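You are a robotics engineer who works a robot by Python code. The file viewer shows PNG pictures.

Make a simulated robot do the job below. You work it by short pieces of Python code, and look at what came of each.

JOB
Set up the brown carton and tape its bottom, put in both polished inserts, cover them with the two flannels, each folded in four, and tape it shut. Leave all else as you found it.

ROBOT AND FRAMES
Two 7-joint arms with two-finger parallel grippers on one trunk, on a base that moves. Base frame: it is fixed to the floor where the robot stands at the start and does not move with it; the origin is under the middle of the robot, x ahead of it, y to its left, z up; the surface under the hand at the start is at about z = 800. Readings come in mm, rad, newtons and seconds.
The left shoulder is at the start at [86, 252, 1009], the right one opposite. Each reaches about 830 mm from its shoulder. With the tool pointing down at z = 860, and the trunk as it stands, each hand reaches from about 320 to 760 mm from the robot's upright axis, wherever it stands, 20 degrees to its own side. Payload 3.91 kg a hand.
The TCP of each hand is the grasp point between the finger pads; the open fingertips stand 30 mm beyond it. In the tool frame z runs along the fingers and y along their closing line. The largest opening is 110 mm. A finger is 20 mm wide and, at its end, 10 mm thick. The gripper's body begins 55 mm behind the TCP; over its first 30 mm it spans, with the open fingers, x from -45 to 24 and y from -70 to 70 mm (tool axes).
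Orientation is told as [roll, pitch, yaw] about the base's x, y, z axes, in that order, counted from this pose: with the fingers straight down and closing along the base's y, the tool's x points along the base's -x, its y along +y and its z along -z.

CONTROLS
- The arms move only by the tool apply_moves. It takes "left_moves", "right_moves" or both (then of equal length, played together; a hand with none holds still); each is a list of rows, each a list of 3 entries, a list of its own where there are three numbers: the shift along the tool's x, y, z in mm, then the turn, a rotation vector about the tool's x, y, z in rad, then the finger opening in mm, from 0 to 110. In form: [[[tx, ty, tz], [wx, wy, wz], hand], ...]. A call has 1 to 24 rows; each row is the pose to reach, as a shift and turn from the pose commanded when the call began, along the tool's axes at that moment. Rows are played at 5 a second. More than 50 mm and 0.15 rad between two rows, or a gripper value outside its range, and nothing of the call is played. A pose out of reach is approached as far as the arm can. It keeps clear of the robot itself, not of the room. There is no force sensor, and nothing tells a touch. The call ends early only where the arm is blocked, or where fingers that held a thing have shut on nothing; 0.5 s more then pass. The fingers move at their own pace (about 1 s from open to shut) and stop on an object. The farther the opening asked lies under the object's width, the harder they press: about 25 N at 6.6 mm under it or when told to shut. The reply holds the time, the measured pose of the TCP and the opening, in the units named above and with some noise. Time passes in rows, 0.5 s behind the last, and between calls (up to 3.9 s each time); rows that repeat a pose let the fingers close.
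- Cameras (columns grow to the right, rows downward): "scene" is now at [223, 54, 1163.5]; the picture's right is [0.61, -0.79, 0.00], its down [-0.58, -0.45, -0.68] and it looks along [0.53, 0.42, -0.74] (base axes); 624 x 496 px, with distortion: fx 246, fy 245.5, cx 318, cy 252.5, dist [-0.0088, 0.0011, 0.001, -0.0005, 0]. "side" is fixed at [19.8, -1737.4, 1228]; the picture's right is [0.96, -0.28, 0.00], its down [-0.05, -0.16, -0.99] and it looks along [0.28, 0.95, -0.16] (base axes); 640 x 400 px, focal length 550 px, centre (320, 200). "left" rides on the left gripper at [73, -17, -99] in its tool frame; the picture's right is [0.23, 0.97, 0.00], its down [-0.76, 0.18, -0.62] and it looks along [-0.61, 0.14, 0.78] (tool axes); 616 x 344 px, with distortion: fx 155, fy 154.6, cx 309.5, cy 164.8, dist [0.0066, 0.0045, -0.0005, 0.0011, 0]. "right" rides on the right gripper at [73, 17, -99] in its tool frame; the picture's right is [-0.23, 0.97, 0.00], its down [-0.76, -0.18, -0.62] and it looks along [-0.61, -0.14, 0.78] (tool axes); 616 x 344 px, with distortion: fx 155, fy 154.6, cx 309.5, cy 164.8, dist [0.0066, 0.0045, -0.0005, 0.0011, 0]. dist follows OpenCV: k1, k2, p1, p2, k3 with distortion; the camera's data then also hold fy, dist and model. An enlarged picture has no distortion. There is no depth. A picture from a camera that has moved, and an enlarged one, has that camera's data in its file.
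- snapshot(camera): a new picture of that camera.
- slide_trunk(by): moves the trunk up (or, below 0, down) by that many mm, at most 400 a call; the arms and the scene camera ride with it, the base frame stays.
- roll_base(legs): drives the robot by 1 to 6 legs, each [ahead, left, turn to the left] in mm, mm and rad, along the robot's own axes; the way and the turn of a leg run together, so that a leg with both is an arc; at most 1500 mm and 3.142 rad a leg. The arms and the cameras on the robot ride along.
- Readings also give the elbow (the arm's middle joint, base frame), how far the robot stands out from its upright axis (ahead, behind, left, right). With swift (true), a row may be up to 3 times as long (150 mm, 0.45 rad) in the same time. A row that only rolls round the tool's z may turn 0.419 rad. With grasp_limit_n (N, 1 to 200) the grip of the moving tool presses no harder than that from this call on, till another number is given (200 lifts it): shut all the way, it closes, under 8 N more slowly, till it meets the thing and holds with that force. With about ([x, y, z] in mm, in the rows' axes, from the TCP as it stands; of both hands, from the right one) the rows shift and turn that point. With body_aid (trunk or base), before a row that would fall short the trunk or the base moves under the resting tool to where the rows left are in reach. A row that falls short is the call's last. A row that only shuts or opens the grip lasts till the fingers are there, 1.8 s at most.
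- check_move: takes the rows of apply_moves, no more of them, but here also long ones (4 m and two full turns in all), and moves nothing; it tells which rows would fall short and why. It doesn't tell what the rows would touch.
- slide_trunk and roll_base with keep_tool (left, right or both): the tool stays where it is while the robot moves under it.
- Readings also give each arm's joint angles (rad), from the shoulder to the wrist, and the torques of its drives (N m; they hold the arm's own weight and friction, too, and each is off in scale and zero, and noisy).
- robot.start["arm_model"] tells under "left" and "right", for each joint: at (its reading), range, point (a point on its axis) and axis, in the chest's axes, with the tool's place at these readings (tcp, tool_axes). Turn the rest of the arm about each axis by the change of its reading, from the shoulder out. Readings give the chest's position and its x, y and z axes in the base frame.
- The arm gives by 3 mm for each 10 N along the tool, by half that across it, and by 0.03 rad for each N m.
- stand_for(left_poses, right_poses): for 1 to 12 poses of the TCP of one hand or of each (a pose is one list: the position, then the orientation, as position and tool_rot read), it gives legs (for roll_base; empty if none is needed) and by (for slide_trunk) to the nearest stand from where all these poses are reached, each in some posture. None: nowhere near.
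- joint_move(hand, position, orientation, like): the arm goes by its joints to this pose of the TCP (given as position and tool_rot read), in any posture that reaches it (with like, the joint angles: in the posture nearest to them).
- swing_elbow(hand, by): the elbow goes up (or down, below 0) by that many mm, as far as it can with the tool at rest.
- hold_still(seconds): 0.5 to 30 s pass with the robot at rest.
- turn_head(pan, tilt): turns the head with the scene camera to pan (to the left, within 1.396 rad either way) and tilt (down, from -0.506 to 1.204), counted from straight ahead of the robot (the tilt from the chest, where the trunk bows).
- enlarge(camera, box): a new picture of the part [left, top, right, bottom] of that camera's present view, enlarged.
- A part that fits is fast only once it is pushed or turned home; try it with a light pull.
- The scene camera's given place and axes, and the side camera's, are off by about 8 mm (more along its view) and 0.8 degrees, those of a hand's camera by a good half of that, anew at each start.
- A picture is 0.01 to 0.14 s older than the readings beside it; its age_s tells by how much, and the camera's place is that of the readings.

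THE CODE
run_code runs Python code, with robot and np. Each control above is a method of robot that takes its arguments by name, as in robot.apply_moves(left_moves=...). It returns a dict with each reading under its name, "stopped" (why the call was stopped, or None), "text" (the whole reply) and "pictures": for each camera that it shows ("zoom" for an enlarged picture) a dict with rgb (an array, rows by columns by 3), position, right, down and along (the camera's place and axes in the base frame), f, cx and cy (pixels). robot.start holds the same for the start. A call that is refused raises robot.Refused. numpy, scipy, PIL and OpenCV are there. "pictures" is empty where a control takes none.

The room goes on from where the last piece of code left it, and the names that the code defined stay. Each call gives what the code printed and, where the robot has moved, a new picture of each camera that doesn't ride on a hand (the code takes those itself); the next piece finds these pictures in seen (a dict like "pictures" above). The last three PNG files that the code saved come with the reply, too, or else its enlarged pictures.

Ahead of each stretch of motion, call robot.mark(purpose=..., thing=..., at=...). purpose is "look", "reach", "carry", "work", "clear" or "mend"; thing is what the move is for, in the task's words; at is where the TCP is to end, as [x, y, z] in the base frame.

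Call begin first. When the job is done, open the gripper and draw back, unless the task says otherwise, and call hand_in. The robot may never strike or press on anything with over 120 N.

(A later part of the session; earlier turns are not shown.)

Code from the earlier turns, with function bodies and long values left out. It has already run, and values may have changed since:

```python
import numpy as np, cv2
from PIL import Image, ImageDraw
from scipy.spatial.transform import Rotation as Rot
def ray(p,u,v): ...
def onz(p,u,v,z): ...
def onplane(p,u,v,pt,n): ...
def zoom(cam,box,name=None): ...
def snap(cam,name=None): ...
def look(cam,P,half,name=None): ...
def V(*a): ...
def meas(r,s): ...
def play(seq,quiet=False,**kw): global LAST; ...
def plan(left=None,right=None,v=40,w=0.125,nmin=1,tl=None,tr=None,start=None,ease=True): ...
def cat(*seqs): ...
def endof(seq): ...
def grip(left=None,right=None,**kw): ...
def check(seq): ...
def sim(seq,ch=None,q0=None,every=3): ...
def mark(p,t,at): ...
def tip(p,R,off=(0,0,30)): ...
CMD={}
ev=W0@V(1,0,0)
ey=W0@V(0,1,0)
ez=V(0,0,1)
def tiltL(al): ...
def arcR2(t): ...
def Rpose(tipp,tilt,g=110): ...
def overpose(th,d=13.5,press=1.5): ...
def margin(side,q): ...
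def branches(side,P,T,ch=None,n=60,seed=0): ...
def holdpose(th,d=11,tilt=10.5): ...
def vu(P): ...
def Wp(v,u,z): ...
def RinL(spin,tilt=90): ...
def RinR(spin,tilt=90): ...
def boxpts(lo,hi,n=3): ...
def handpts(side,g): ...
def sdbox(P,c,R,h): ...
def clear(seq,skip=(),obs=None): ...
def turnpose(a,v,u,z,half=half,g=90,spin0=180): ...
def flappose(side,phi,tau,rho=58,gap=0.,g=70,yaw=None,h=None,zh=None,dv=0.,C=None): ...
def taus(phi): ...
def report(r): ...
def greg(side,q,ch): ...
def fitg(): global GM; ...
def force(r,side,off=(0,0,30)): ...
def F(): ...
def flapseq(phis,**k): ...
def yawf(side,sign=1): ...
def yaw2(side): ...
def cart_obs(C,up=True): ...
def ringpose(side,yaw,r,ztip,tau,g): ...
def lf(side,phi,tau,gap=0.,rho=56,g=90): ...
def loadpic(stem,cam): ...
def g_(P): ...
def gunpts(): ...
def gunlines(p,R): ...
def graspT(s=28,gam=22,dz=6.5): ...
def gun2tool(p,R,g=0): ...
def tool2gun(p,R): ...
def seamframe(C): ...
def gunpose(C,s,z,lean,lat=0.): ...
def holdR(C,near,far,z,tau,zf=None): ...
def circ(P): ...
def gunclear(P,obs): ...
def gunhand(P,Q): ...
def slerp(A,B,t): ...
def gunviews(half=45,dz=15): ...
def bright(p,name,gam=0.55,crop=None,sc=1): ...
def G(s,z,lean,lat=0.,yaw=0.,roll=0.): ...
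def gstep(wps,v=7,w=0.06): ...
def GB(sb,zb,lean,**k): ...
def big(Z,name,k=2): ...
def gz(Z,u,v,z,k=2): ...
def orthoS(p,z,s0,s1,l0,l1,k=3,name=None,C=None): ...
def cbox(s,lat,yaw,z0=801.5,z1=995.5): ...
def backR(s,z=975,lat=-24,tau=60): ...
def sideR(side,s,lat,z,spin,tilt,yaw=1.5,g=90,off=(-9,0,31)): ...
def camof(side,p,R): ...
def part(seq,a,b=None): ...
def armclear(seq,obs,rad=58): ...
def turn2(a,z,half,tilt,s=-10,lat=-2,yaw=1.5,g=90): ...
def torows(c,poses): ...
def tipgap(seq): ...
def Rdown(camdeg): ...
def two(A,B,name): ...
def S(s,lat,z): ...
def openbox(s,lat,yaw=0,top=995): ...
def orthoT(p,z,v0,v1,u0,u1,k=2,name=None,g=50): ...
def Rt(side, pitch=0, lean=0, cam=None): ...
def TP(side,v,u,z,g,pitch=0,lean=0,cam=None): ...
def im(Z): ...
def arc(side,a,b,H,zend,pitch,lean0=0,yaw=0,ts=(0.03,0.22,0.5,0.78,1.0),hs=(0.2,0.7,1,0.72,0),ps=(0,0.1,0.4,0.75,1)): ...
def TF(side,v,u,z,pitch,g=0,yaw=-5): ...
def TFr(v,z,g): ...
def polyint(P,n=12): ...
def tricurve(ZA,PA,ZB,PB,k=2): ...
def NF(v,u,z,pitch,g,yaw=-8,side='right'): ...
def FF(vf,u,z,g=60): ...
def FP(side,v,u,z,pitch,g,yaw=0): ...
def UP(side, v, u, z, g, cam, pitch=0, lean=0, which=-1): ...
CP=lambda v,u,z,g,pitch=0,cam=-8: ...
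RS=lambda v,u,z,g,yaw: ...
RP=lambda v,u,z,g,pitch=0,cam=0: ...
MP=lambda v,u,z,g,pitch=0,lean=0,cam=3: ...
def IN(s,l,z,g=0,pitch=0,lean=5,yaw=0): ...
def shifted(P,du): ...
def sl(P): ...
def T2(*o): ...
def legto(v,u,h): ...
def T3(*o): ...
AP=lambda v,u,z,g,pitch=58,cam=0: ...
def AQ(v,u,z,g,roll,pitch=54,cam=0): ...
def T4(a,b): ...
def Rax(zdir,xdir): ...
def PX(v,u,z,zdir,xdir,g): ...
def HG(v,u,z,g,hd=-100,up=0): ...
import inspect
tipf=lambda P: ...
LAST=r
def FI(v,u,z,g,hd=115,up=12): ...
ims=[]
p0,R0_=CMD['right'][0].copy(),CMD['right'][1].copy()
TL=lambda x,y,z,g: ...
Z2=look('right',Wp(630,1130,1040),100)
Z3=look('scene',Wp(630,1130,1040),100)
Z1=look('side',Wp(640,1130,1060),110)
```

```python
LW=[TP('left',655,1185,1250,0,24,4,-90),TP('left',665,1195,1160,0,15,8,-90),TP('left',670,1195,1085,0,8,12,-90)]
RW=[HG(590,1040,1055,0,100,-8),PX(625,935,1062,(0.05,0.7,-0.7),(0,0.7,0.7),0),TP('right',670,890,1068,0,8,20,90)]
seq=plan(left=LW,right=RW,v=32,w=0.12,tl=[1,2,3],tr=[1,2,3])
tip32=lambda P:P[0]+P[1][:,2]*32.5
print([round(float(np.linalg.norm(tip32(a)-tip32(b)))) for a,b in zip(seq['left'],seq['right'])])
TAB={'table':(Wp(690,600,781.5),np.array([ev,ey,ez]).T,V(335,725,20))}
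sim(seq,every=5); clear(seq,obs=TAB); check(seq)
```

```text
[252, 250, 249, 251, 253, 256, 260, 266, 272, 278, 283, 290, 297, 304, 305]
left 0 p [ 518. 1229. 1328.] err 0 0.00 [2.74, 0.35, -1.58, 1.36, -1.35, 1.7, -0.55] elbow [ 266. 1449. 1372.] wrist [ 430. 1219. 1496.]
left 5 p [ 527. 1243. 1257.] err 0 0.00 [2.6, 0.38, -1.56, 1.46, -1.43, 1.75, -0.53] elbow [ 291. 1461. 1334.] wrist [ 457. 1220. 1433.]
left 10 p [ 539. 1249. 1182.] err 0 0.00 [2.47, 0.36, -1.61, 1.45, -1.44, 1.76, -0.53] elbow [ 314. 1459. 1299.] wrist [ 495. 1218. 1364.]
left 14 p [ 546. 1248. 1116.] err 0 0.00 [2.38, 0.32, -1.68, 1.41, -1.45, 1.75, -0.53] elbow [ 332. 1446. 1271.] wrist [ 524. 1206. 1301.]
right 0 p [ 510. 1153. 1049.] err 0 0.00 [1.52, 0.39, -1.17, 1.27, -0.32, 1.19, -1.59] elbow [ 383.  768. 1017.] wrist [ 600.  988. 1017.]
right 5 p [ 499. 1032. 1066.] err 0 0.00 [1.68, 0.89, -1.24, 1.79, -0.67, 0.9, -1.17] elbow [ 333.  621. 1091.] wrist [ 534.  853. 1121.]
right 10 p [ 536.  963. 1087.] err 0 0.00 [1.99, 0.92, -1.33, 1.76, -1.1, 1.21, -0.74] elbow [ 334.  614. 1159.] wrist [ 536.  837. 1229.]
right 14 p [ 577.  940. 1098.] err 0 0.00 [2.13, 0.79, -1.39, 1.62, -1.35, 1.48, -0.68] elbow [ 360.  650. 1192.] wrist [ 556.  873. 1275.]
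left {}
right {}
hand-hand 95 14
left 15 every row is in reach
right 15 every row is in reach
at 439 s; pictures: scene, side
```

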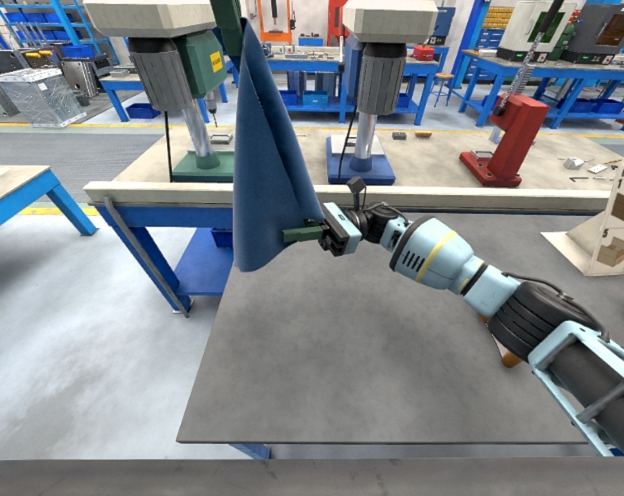

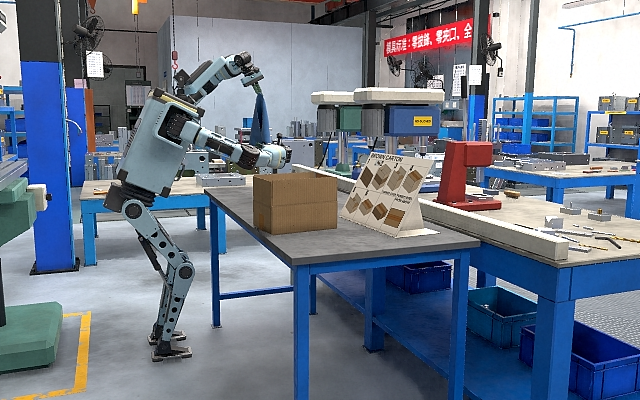

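```python
mark('work','blue flannel',RW[-1][0])
r=play(seq)
Zs=look('side',Wp(660,1040,1000),220); big(Zs,'a.png')
Zc=look('scene',Wp(660,1040,980),230); big(Zc,'c.png')
Zl=snap('left'); Zr=snap('right'); two(im(Zl),im(Zr),'b.png')
```

```text
rows 15
left at [ 545.7 1246.8 1115.9] gap 2.0 dev [-0.6 -0.8 -0.6] rotdev [ 3.7 -1.   0.2] q [2.46, 0.3, -1.81, 1.42, -1.36, 1.66, -0.54]
right at [ 576.   939.  1098.8] gap 2.2 dev [-0.5 -0.7  0.6] rotdev [-2.2  1.3  2.6] q [2.33, 0.79, -1.68, 1.61, -1.21, 1.33, -0.73]
at 444 s; pictures: scene, side, a.png, c.png, b.png
```

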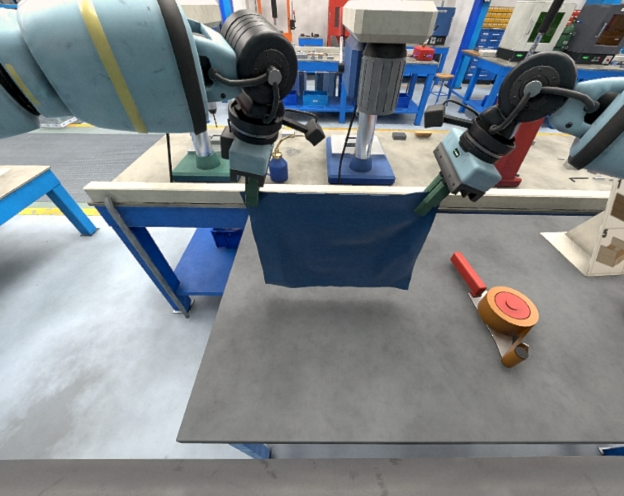

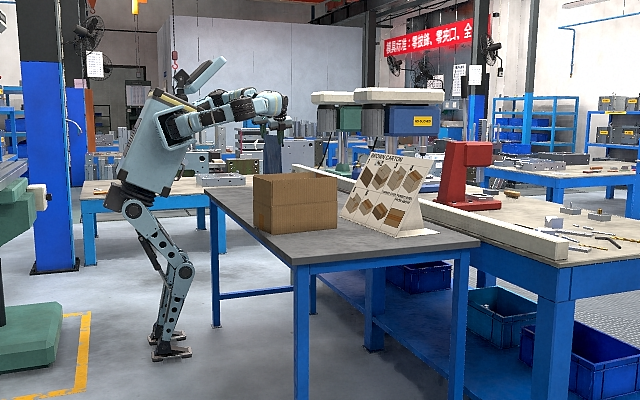

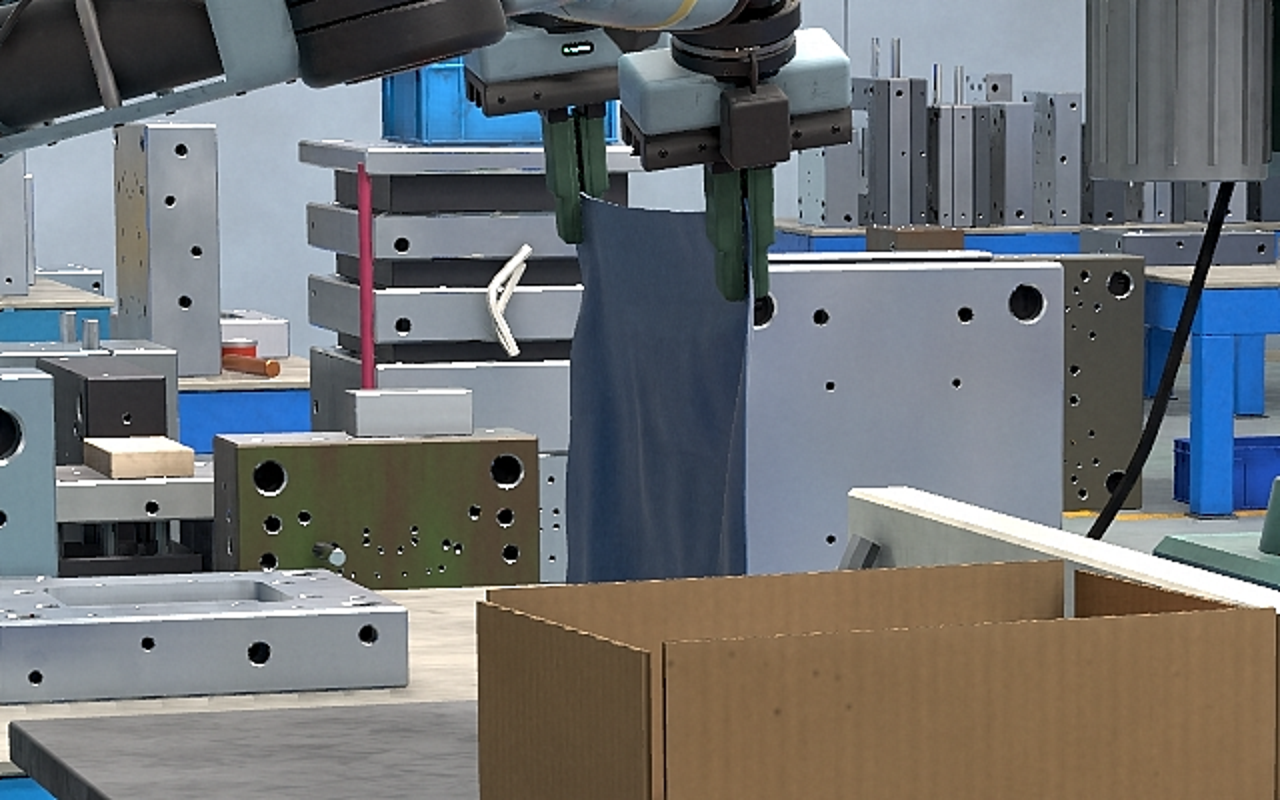

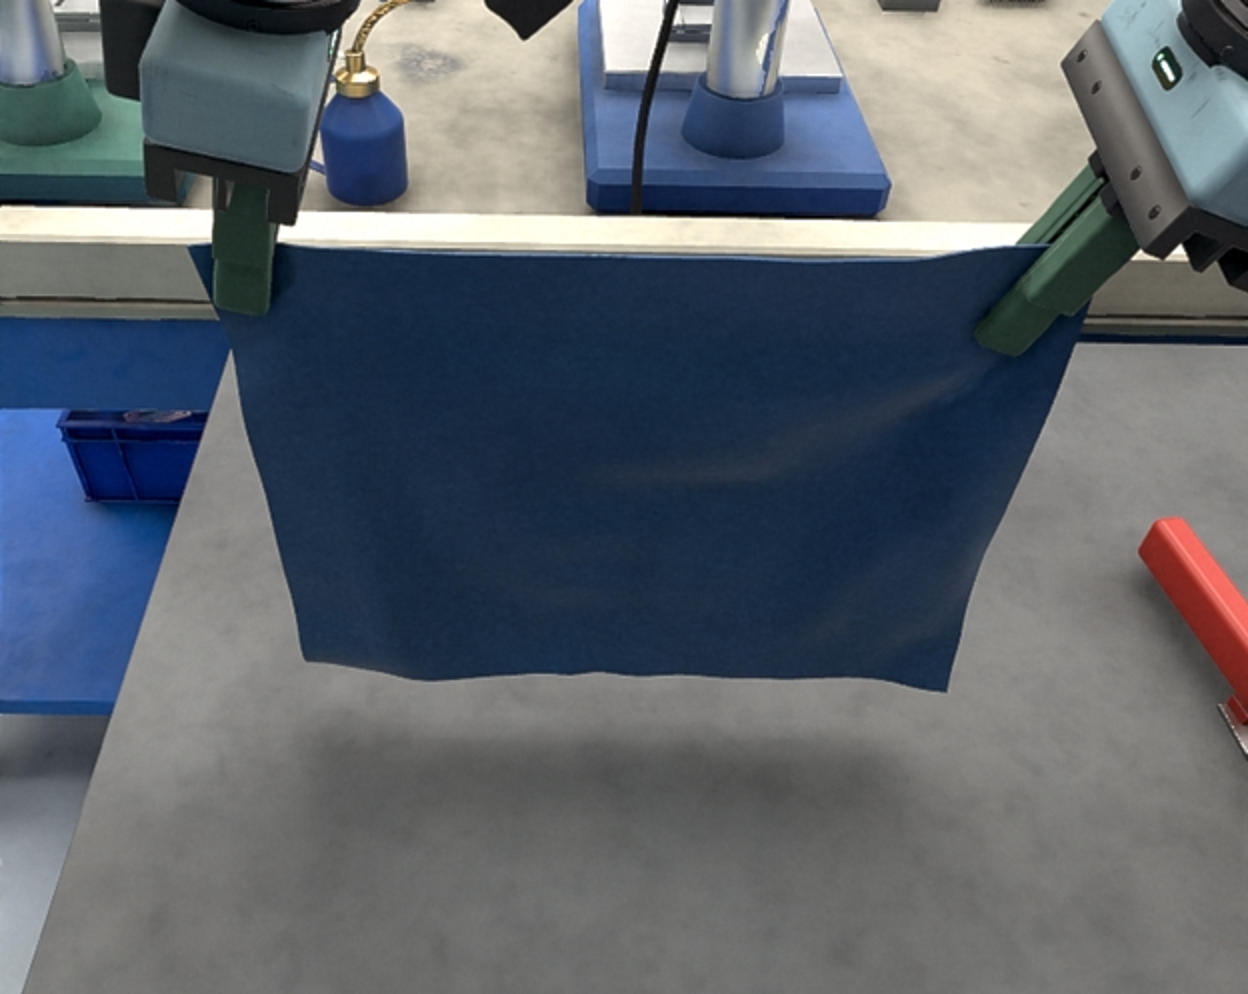

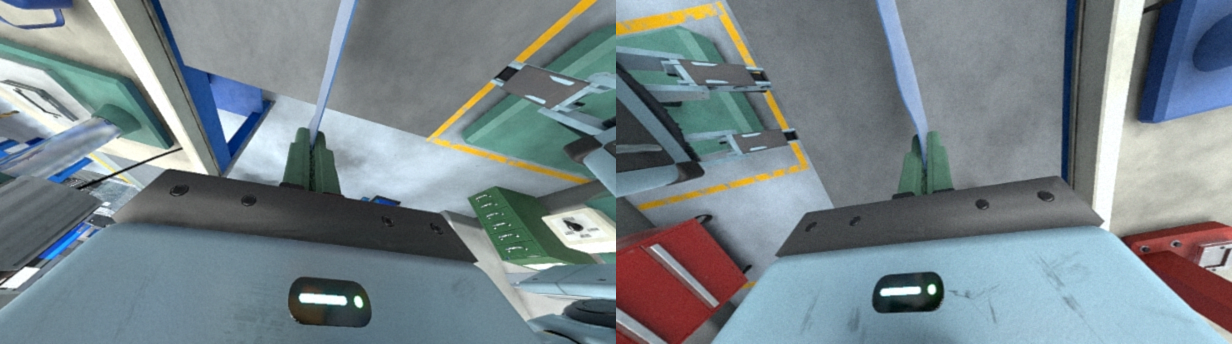

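```python
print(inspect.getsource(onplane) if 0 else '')
def onv(Z,u,v,vv):
    o,dd=ray(Z,u/2,v/2); a=vu(o); b=vu(o+dd)-a; return np.round(a+b*(vv-a[0])/b[0],1)
for n,(a,b),vv in [('TL',(189,246),667),('top mid',(640,256),667),('top nearR',(1020,245),663),('side R',(1088,310),669),('BL',(305,660),670),('Bm',(600,672),670),('BR',(948,691),670),('tipL',(240,315),660),('tipR',(995,350),660)]:
    print(n,onv(Zc,a,b,vv))
```

```text
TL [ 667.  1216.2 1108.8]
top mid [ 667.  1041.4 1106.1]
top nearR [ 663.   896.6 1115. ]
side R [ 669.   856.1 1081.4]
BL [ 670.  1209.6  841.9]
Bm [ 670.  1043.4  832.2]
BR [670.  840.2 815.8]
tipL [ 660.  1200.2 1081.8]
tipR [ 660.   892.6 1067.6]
at 444 s; pictures: none, as the robot has not moved
```

```python
BG={'left':dict(u=1195,lean=12,dep=25,cam=-90),'right':dict(u=890,lean=20,dep=46,cam=90)}
def BT(side,v,zT,pitch,g=0,du=0):
    b=BG[side]; Rp=Rot.from_rotvec(-ey*np.radians(pitch)).as_matrix()
    R=Rp@Rt(side,0,b['lean'],b['cam']); P=Wp(v,b['u']+du,zT)+Rp@V(0,0,-b['dep'])
    return [tip(P,R,(0,0,32.5)),R,g]
path=[(655,1086,8),(620,1058,8),(575,1018,5),(520,968,0),(472,925,-5)]
seq=plan(left=[BT('left',*p) for p in path],right=[BT('right',*p) for p in path],v=24,w=0.12)
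sim(seq,every=6); clear(seq,obs=TAB); check(seq)
mark('work','blue flannel',seq['right'][-1][0])
r=play(seq)
Zc=look('scene',Wp(570,1040,830),230); big(Zc,'c.png')
orthoT(Zc,802,450,750,800,1280,2.4,'a.png')
Zl=snap('left'); Zr=snap('right'); two(im(Zl),im(Zr),'b.png')
```

```text
left 0 p [ 542. 1247. 1104.] err 0 0.00 [2.43, 0.32, -1.79, 1.45, -1.38, 1.66, -0.5] elbow [ 326. 1446. 1285.] wrist [ 520. 1205. 1288.]
left 6 p [ 444. 1237. 1014.] err 0 0.00 [2.28, 0.44, -1.77, 1.88, -1.45, 1.62, -0.16] elbow [ 326. 1483. 1237.] wrist [ 435. 1197. 1199.]
left 12 p [ 354. 1229.  932.] err 0 0.00 [2.11, 0.45, -1.81, 2.1, -1.49, 1.56, 0.04] elbow [ 333. 1490. 1182.] wrist [ 374. 1191. 1117.]
right 0 p [ 574.  939. 1085.] err 0 0.00 [2.27, 0.81, -1.64, 1.64, -1.24, 1.33, -0.75] elbow [ 351.  645. 1222.] wrist [ 555.  872. 1262.]
right 6 p [476. 930. 992.] err 0 0.00 [1.99, 1.0, -1.52, 2.05, -1.44, 1.28, -0.55] elbow [ 316.  596. 1156.] wrist [ 469.  864. 1170.]
right 12 p [383. 921. 910.] err 0 0.00 [1.72, 1.1, -1.49, 2.27, -1.56, 1.23, -0.43] elbow [ 285.  574. 1109.] wrist [ 404.  857. 1088.]
left {}
right {}
hand-hand 96 0
left 13 every row is in reach
right 13 every row is in reach
rows 13
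left at [ 354.1 1228.7  931.4] gap 2.0 dev [-0.3  0.  -0.4] rotdev [-2.8  2.5 -3.4] q [2.25, 0.42, -1.95, 2.1, -1.41, 1.43, 0.02]
right at [382.5 920.8 909.4] gap 2.2 dev [-0.1  0.2 -0.2] rotdev [3.2 1.3 1.2] q [2.08, 1.08, -1.9, 2.27, -1.48, 1.06, -0.44]
at 448 s; pictures: scene, side, c.png, a.png, b.png
```

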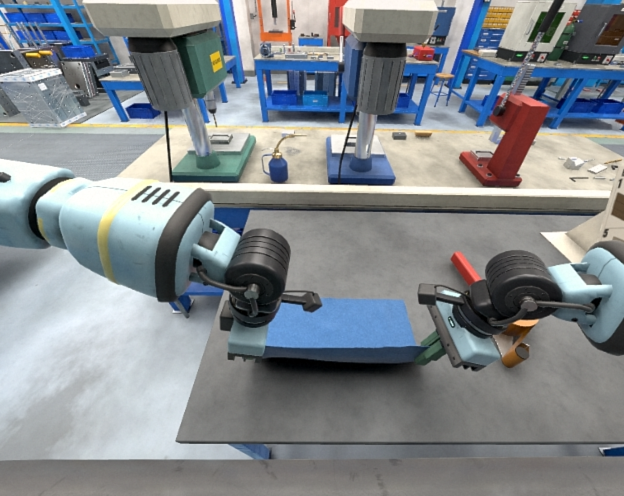

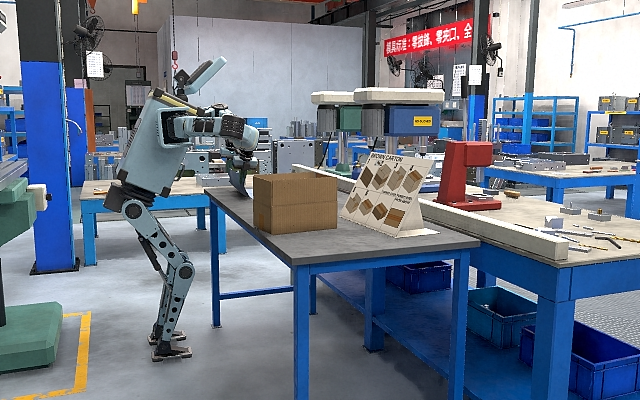

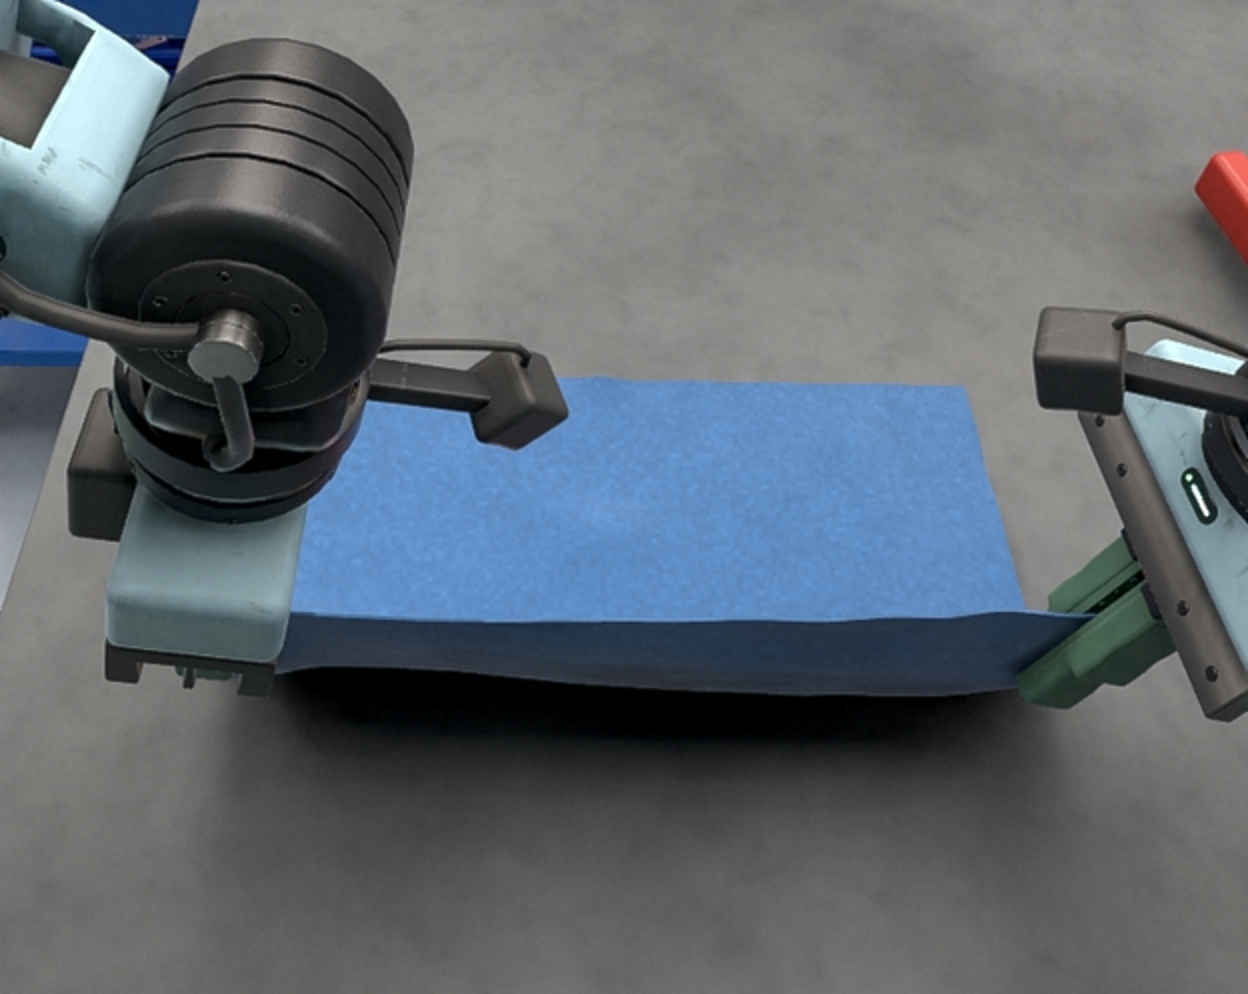

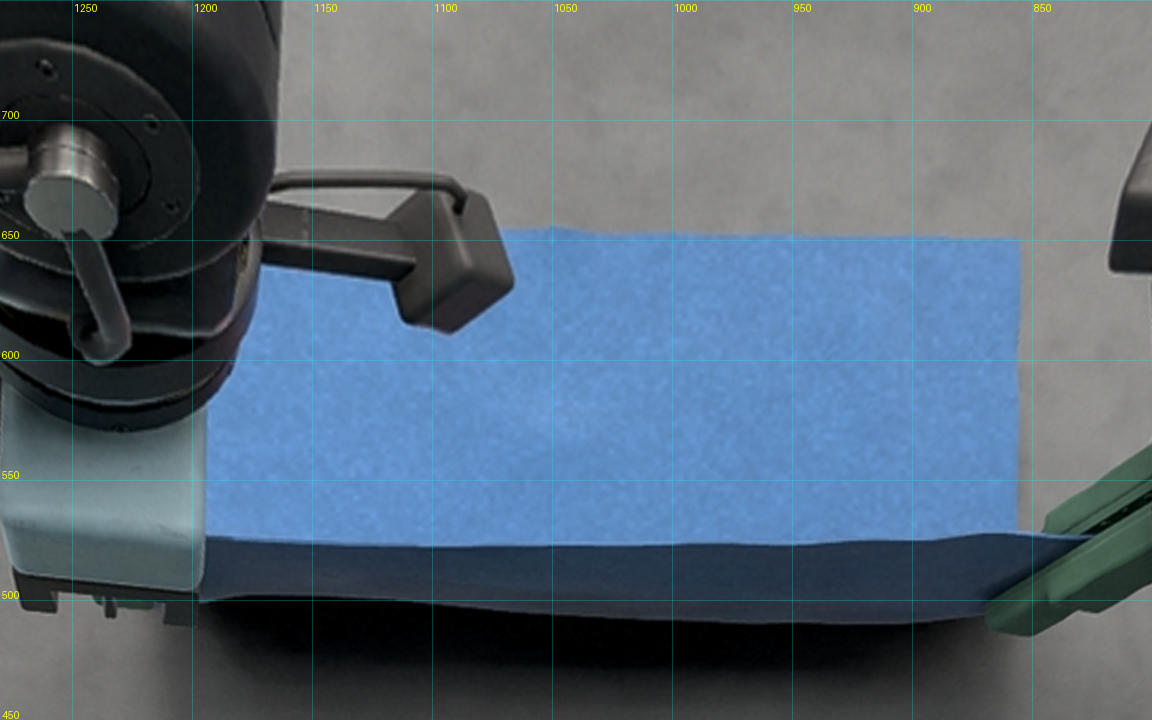

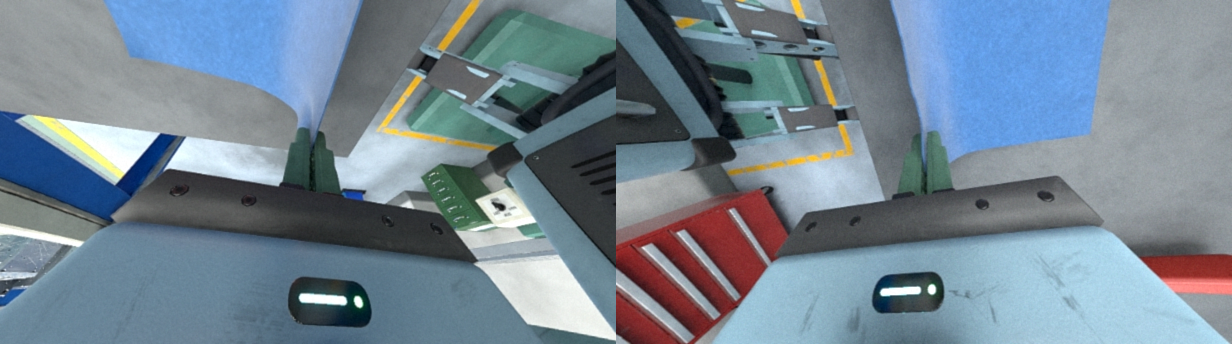

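```python
cl=vu(onz(Zl,128,56,802.5)); cr=vu(onz(Zr,1091-616,134,802.5)); print(cl,cr)
print('left edge',vu(onz(Zl,240,85,802.5)),'far',vu(onz(Zl,108,2,802.5)))
print('right edge',vu(onz(Zr,1000-616,148,802.5)),'far',vu(onz(Zr,1108-616,2,802.5)))
```

```text
[ 666.4 1204.2  802.5] [652.9 849.9 802.5]
left edge [ 553.9 1209.1  802.5] far [ 656.3 1161.6  802.5]
right edge [551.6 850.1 802.5] far [651.6 975.9 802.5]
at 448 s; pictures: none, as the robot has not moved
```

```python
pl=[(500,918,-12),(545,893,-22),(590,868,-32),(625,851,-38),(645,843,-38)]
pr=[(498,920,-12),(541,899,-22),(583,878,-32),(614,864,-38),(632,858,-38)]
seq=plan(left=[BT('left',*p,du=-2) for p in pl],right=[BT('right',*p,du=-2) for p in pr],v=17,w=0.1)
sim(seq,every=6); clear(seq,obs=TAB); check(seq)
print(vu(tip32(seq['left'][-1])),vu(tip32(seq['right'][-1])))
mark('work','blue flannel',seq['right'][-1][0])
r=play(seq)
Zc=look('scene',Wp(590,1040,810),230); big(Zc,'c.png')
Zl=snap('left'); Zr=snap('right'); big(Zl,'a.png'); big(Zr,'b.png')
```

```text
left 0 p [ 364. 1229.  930.] err 0 0.00 [2.21, 0.42, -1.92, 2.04, -1.39, 1.47, -0.04] elbow [ 335. 1480. 1208.] wrist [ 392. 1192. 1114.]
left 6 p [ 451. 1236.  887.] err 0 0.00 [1.98, 0.28, -1.85, 1.39, -1.24, 1.7, -0.55] elbow [ 355. 1438. 1138.] wrist [ 539. 1205. 1052.]
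left 12 p [ 530. 1244.  848.] err 1 0.00 [1.78, -0.21, -1.94, 0.19, -1.25, 1.98, -1.25] elbow [ 353. 1276. 1072.] wrist [ 646. 1216.  996.]
right 0 p [390. 921. 909.] err 0 0.00 [2.02, 1.07, -1.83, 2.22, -1.44, 1.11, -0.47] elbow [ 300.  581. 1151.] wrist [ 419.  858. 1086.]
right 6 p [462. 926. 877.] err 0 0.00 [1.79, 0.82, -1.62, 1.66, -1.17, 1.42, -0.73] elbow [ 350.  640. 1100.] wrist [ 547.  869. 1037.]
right 12 p [534. 933. 846.] err 0 0.00 [1.73, 0.51, -1.6, 1.01, -1.06, 1.7, -0.97] elbow [ 392.  732. 1071.] wrist [650. 880. 987.]
left {'table/f': (16, 12)}
right {'table/f': (13, 12)}
hand-hand 95 7
left 13 every row is in reach
right 13 every row is in reach
[ 629.6 1193.   823.3] [603.7 888.  821.8]
rows 13
left at [ 527.4 1243.5  848.8] gap 2.0 dev [-2.9 -0.4  0.4] rotdev [-0.5  1.  -0.2] q [1.78, -0.2, -1.99, 0.22, -1.2, 1.97, -1.23]
right at [534.  931.9 845.7] gap 2.2 dev [ 0.1 -1.5 -0.1] rotdev [-0.6  2.4 -0.9] q [1.83, 0.5, -1.83, 1.0, -0.89, 1.61, -1.04]
at 452 s; pictures: scene, side, c.png, a.png, b.png
```

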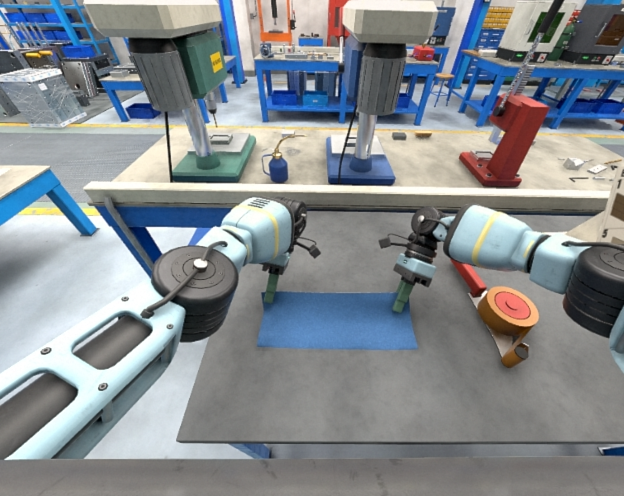

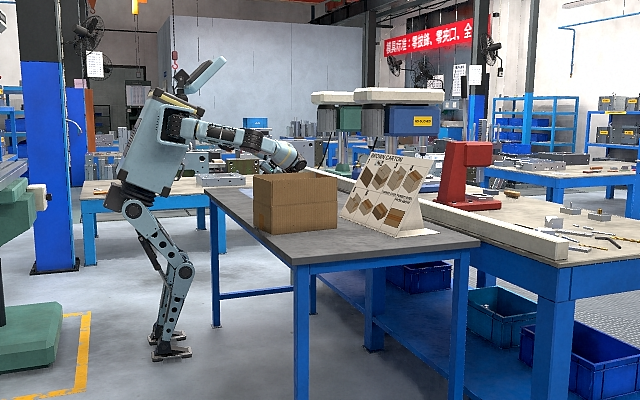

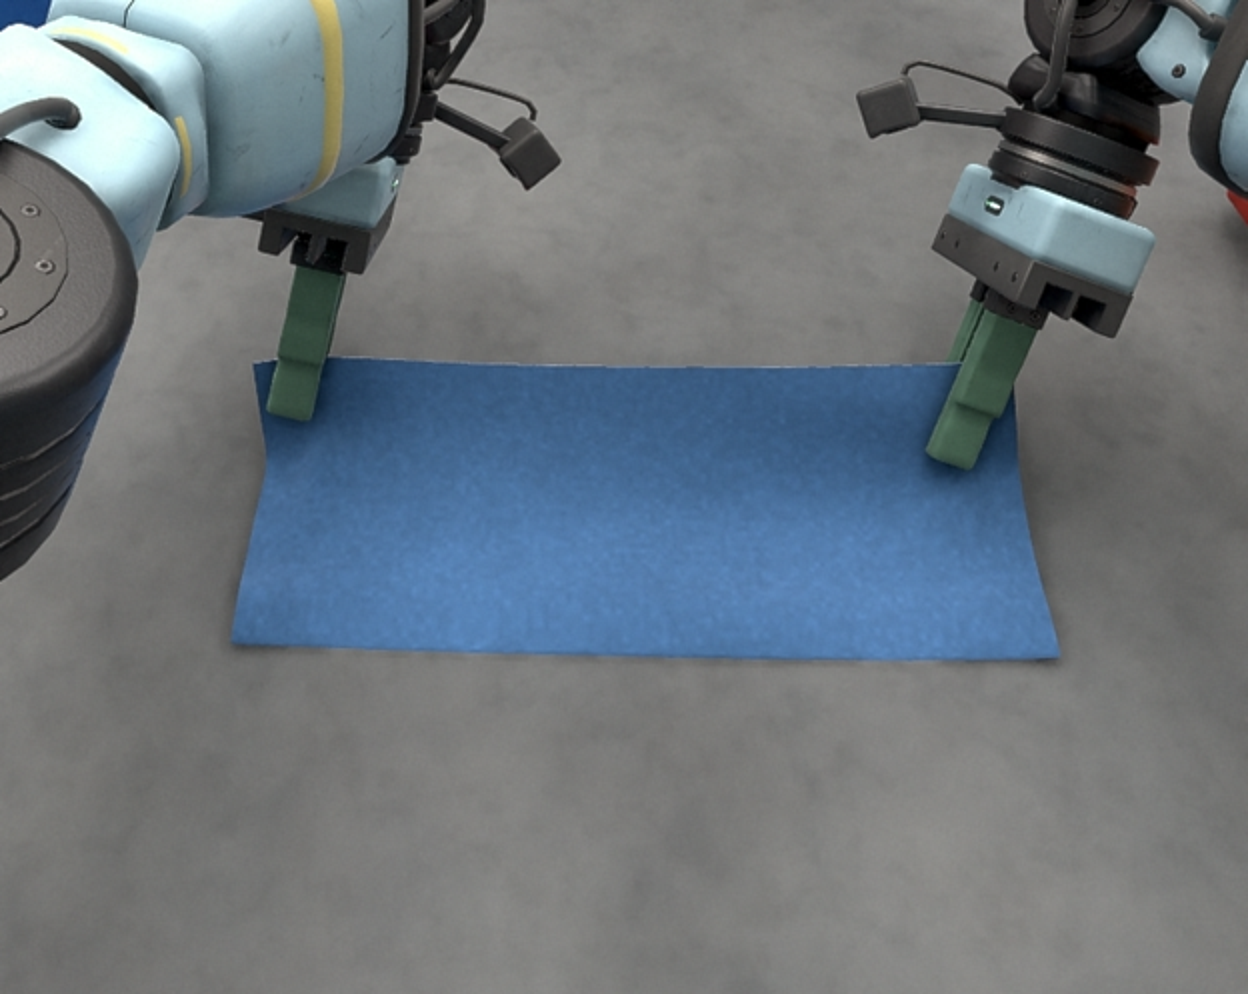

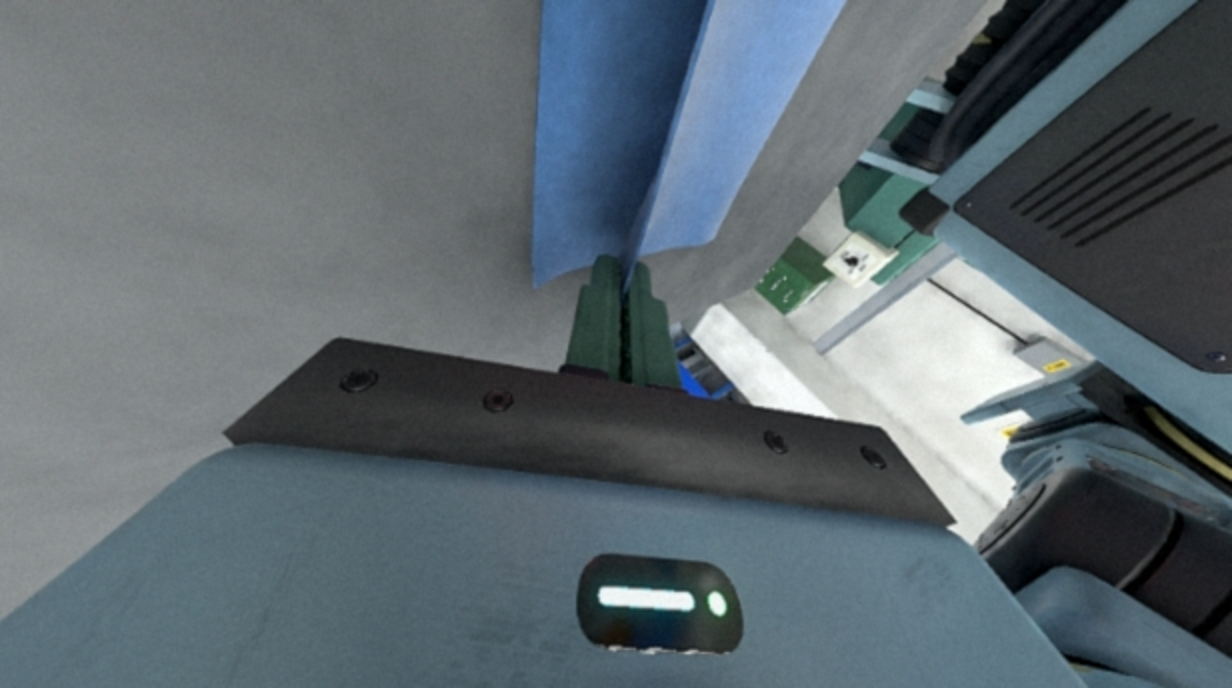

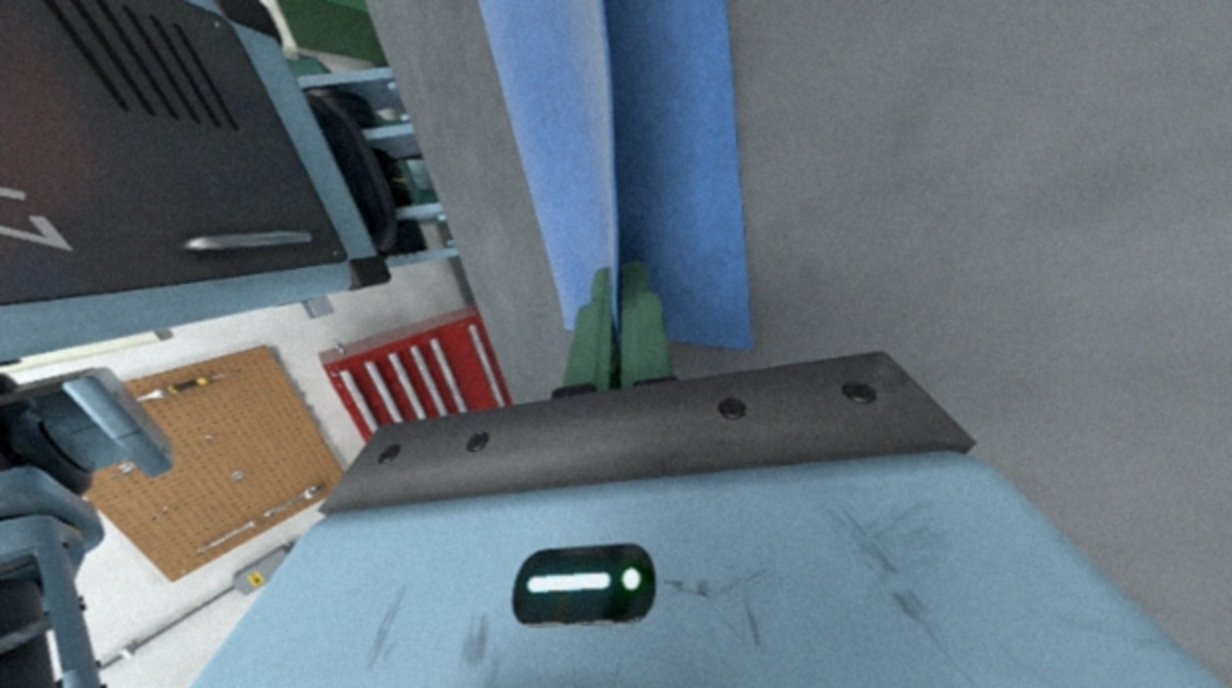

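```python
for n,Z,px in [('L corner',Zl,(534,288)),('L far',Zl,(541,5)),('R corner',Zr,(752,348)),('R far',Zr,(727,5))]:
    print(n,np.round(vu(onz(Z,px[0]/2,px[1]/2,802.5)),1))
for px in [(233,643),(640,655),(1058,657)]: print('fold',np.round(vu(onz(Zc,px[0]/2,px[1]/2,808)),1))
print('fold corners',T3((Zc,233,640),(Zl,716,240)),T3((Zc,1058,655),(Zr,566,329)))
print('tips',vu(tip32([*meas(LAST,'left'),0])),vu(tip32([*meas(LAST,'right'),0])))
```

```text
L corner [ 658.8 1210.9  802.5]
L far [ 659.8 1113.   802.5]
R corner [656.  850.  802.5]
R far [656.7 969.1 802.5]
fold [ 522.  1210.7  808. ]
fold [ 517.4 1036.4  808. ]
fold [517.1 857.1 808. ]
fold corners (array([ 523.4, 1210.2,  806.5]), [1.2, 1.2]) (array([520.8, 852.1, 802.5]), [2.3, 2.3])
tips [ 626.6 1192.9  823.8] [603.5 886.5 821.7]
at 452 s; pictures: none, as the robot has not moved
```

```python
def BTip(side,v,z,pitch,g,du=-2):
    d_=BG[side]['dep']; p=np.radians(pitch); return BT(side,v-d_*np.sin(p),z+d_*np.cos(p),pitch,g,du)
L=[BTip('left',629,820,-36,10),BTip('left',630,820,-35,15),BTip('left',641,832,-30,15),BTip('left',655,850,-22,16),BTip('left',660,885,-12,16)]
Rr=[BTip('right',606,820,-38,10),BTip('right',607,820,-38,15),BTip('right',624,836,-38,15),BTip('right',648,858,-34,16),BTip('right',662,892,-24,20)]
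s1={'left':[L[0],L[1],L[1]],'right':[Rr[0],Rr[1],Rr[1]]}
s2=plan(left=L[2:],right=Rr[2:],v=20,tl=[1,2,3],tr=[1,2,3],start=endof(s1))
s3=plan(left=[TP('left',620,1260,980,16,5,0,-90)],right=[MP(640,990,900,46,-4,0,40)],start=endof(s2),v=36)
seq=cat(s1,s2); sim(seq,every=3); clear(seq,obs=TAB); check(seq)
mark('clear','blue flannel',seq['right'][-1][0])
r=play(seq)
Zc=look('scene',Wp(590,1040,810),230); big(Zc,'c.png')
Zl=snap('left'); Zr=snap('right'); big(Zl,'a.png'); big(Zr,'b.png')
```

```text
left 0 p [ 529. 1244.  846.] err 0 0.00 [1.81, -0.11, -1.93, 0.41, -1.23, 1.91, -1.12] elbow [ 360. 1308. 1083.] wrist [ 641. 1215.  996.]
left 3 p [ 534. 1244.  852.] err 0 0.00 [1.83, -0.04, -1.85, 0.55, -1.3, 1.87, -1.04] elbow [ 363. 1330. 1092.] wrist [ 637. 1215. 1009.]
left 6 p [ 548. 1246.  890.] err 0 0.00 [1.95, 0.13, -1.81, 0.95, -1.38, 1.72, -0.79] elbow [ 366. 1387. 1133.] wrist [ 611. 1212. 1066.]
left 8 p [ 548. 1246.  916.] err 0 0.00 [2.02, 0.2, -1.8, 1.13, -1.42, 1.67, -0.68] elbow [ 362. 1411. 1155.] wrist [ 590. 1210. 1098.]
right 0 p [536. 934. 844.] err 0 0.00 [1.81, 0.49, -1.79, 0.98, -0.92, 1.63, -1.04] elbow [ 399.  739. 1091.] wrist [652. 880. 985.]
right 3 p [546. 935. 852.] err 0 0.00 [1.79, 0.47, -1.72, 0.93, -0.97, 1.68, -1.03] elbow [ 400.  746. 1087.] wrist [661. 881. 992.]
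right 6 p [581. 938. 894.] err 0 0.00 [1.86, 0.45, -1.66, 0.88, -1.03, 1.7, -1.05] elbow [ 406.  754. 1108.] wrist [ 680.  882. 1047.]
right 8 p [586. 939. 920.] err 0 0.00 [1.9, 0.53, -1.62, 1.05, -1.09, 1.61, -0.99] elbow [ 400.  727. 1124.] wrist [ 664.  881. 1083.]
left {'table/f': (9, 1)}
right {'table/f': (7, 1), 'table/body': (34, 0)}
hand-hand 93 6
left 9 every row is in reach
right 9 every row is in reach
rows 9
left at [ 544.5 1245.2  916.9] gap 15.0 dev [-3.2 -0.4  0.8] rotdev [ 3.   3.1 -3.8] q [2.11, 0.18, -1.96, 1.15, -1.29, 1.58, -0.69]
right at [586.  937.8 920.1] gap 19.2 dev [ 0.4 -0.7  0.2] rotdev [-1.8 -0.4 -0.1] q [2.0, 0.52, -1.83, 1.05, -0.94, 1.54, -1.04]
at 454 s; pictures: scene, side, c.png, a.png, b.png
```

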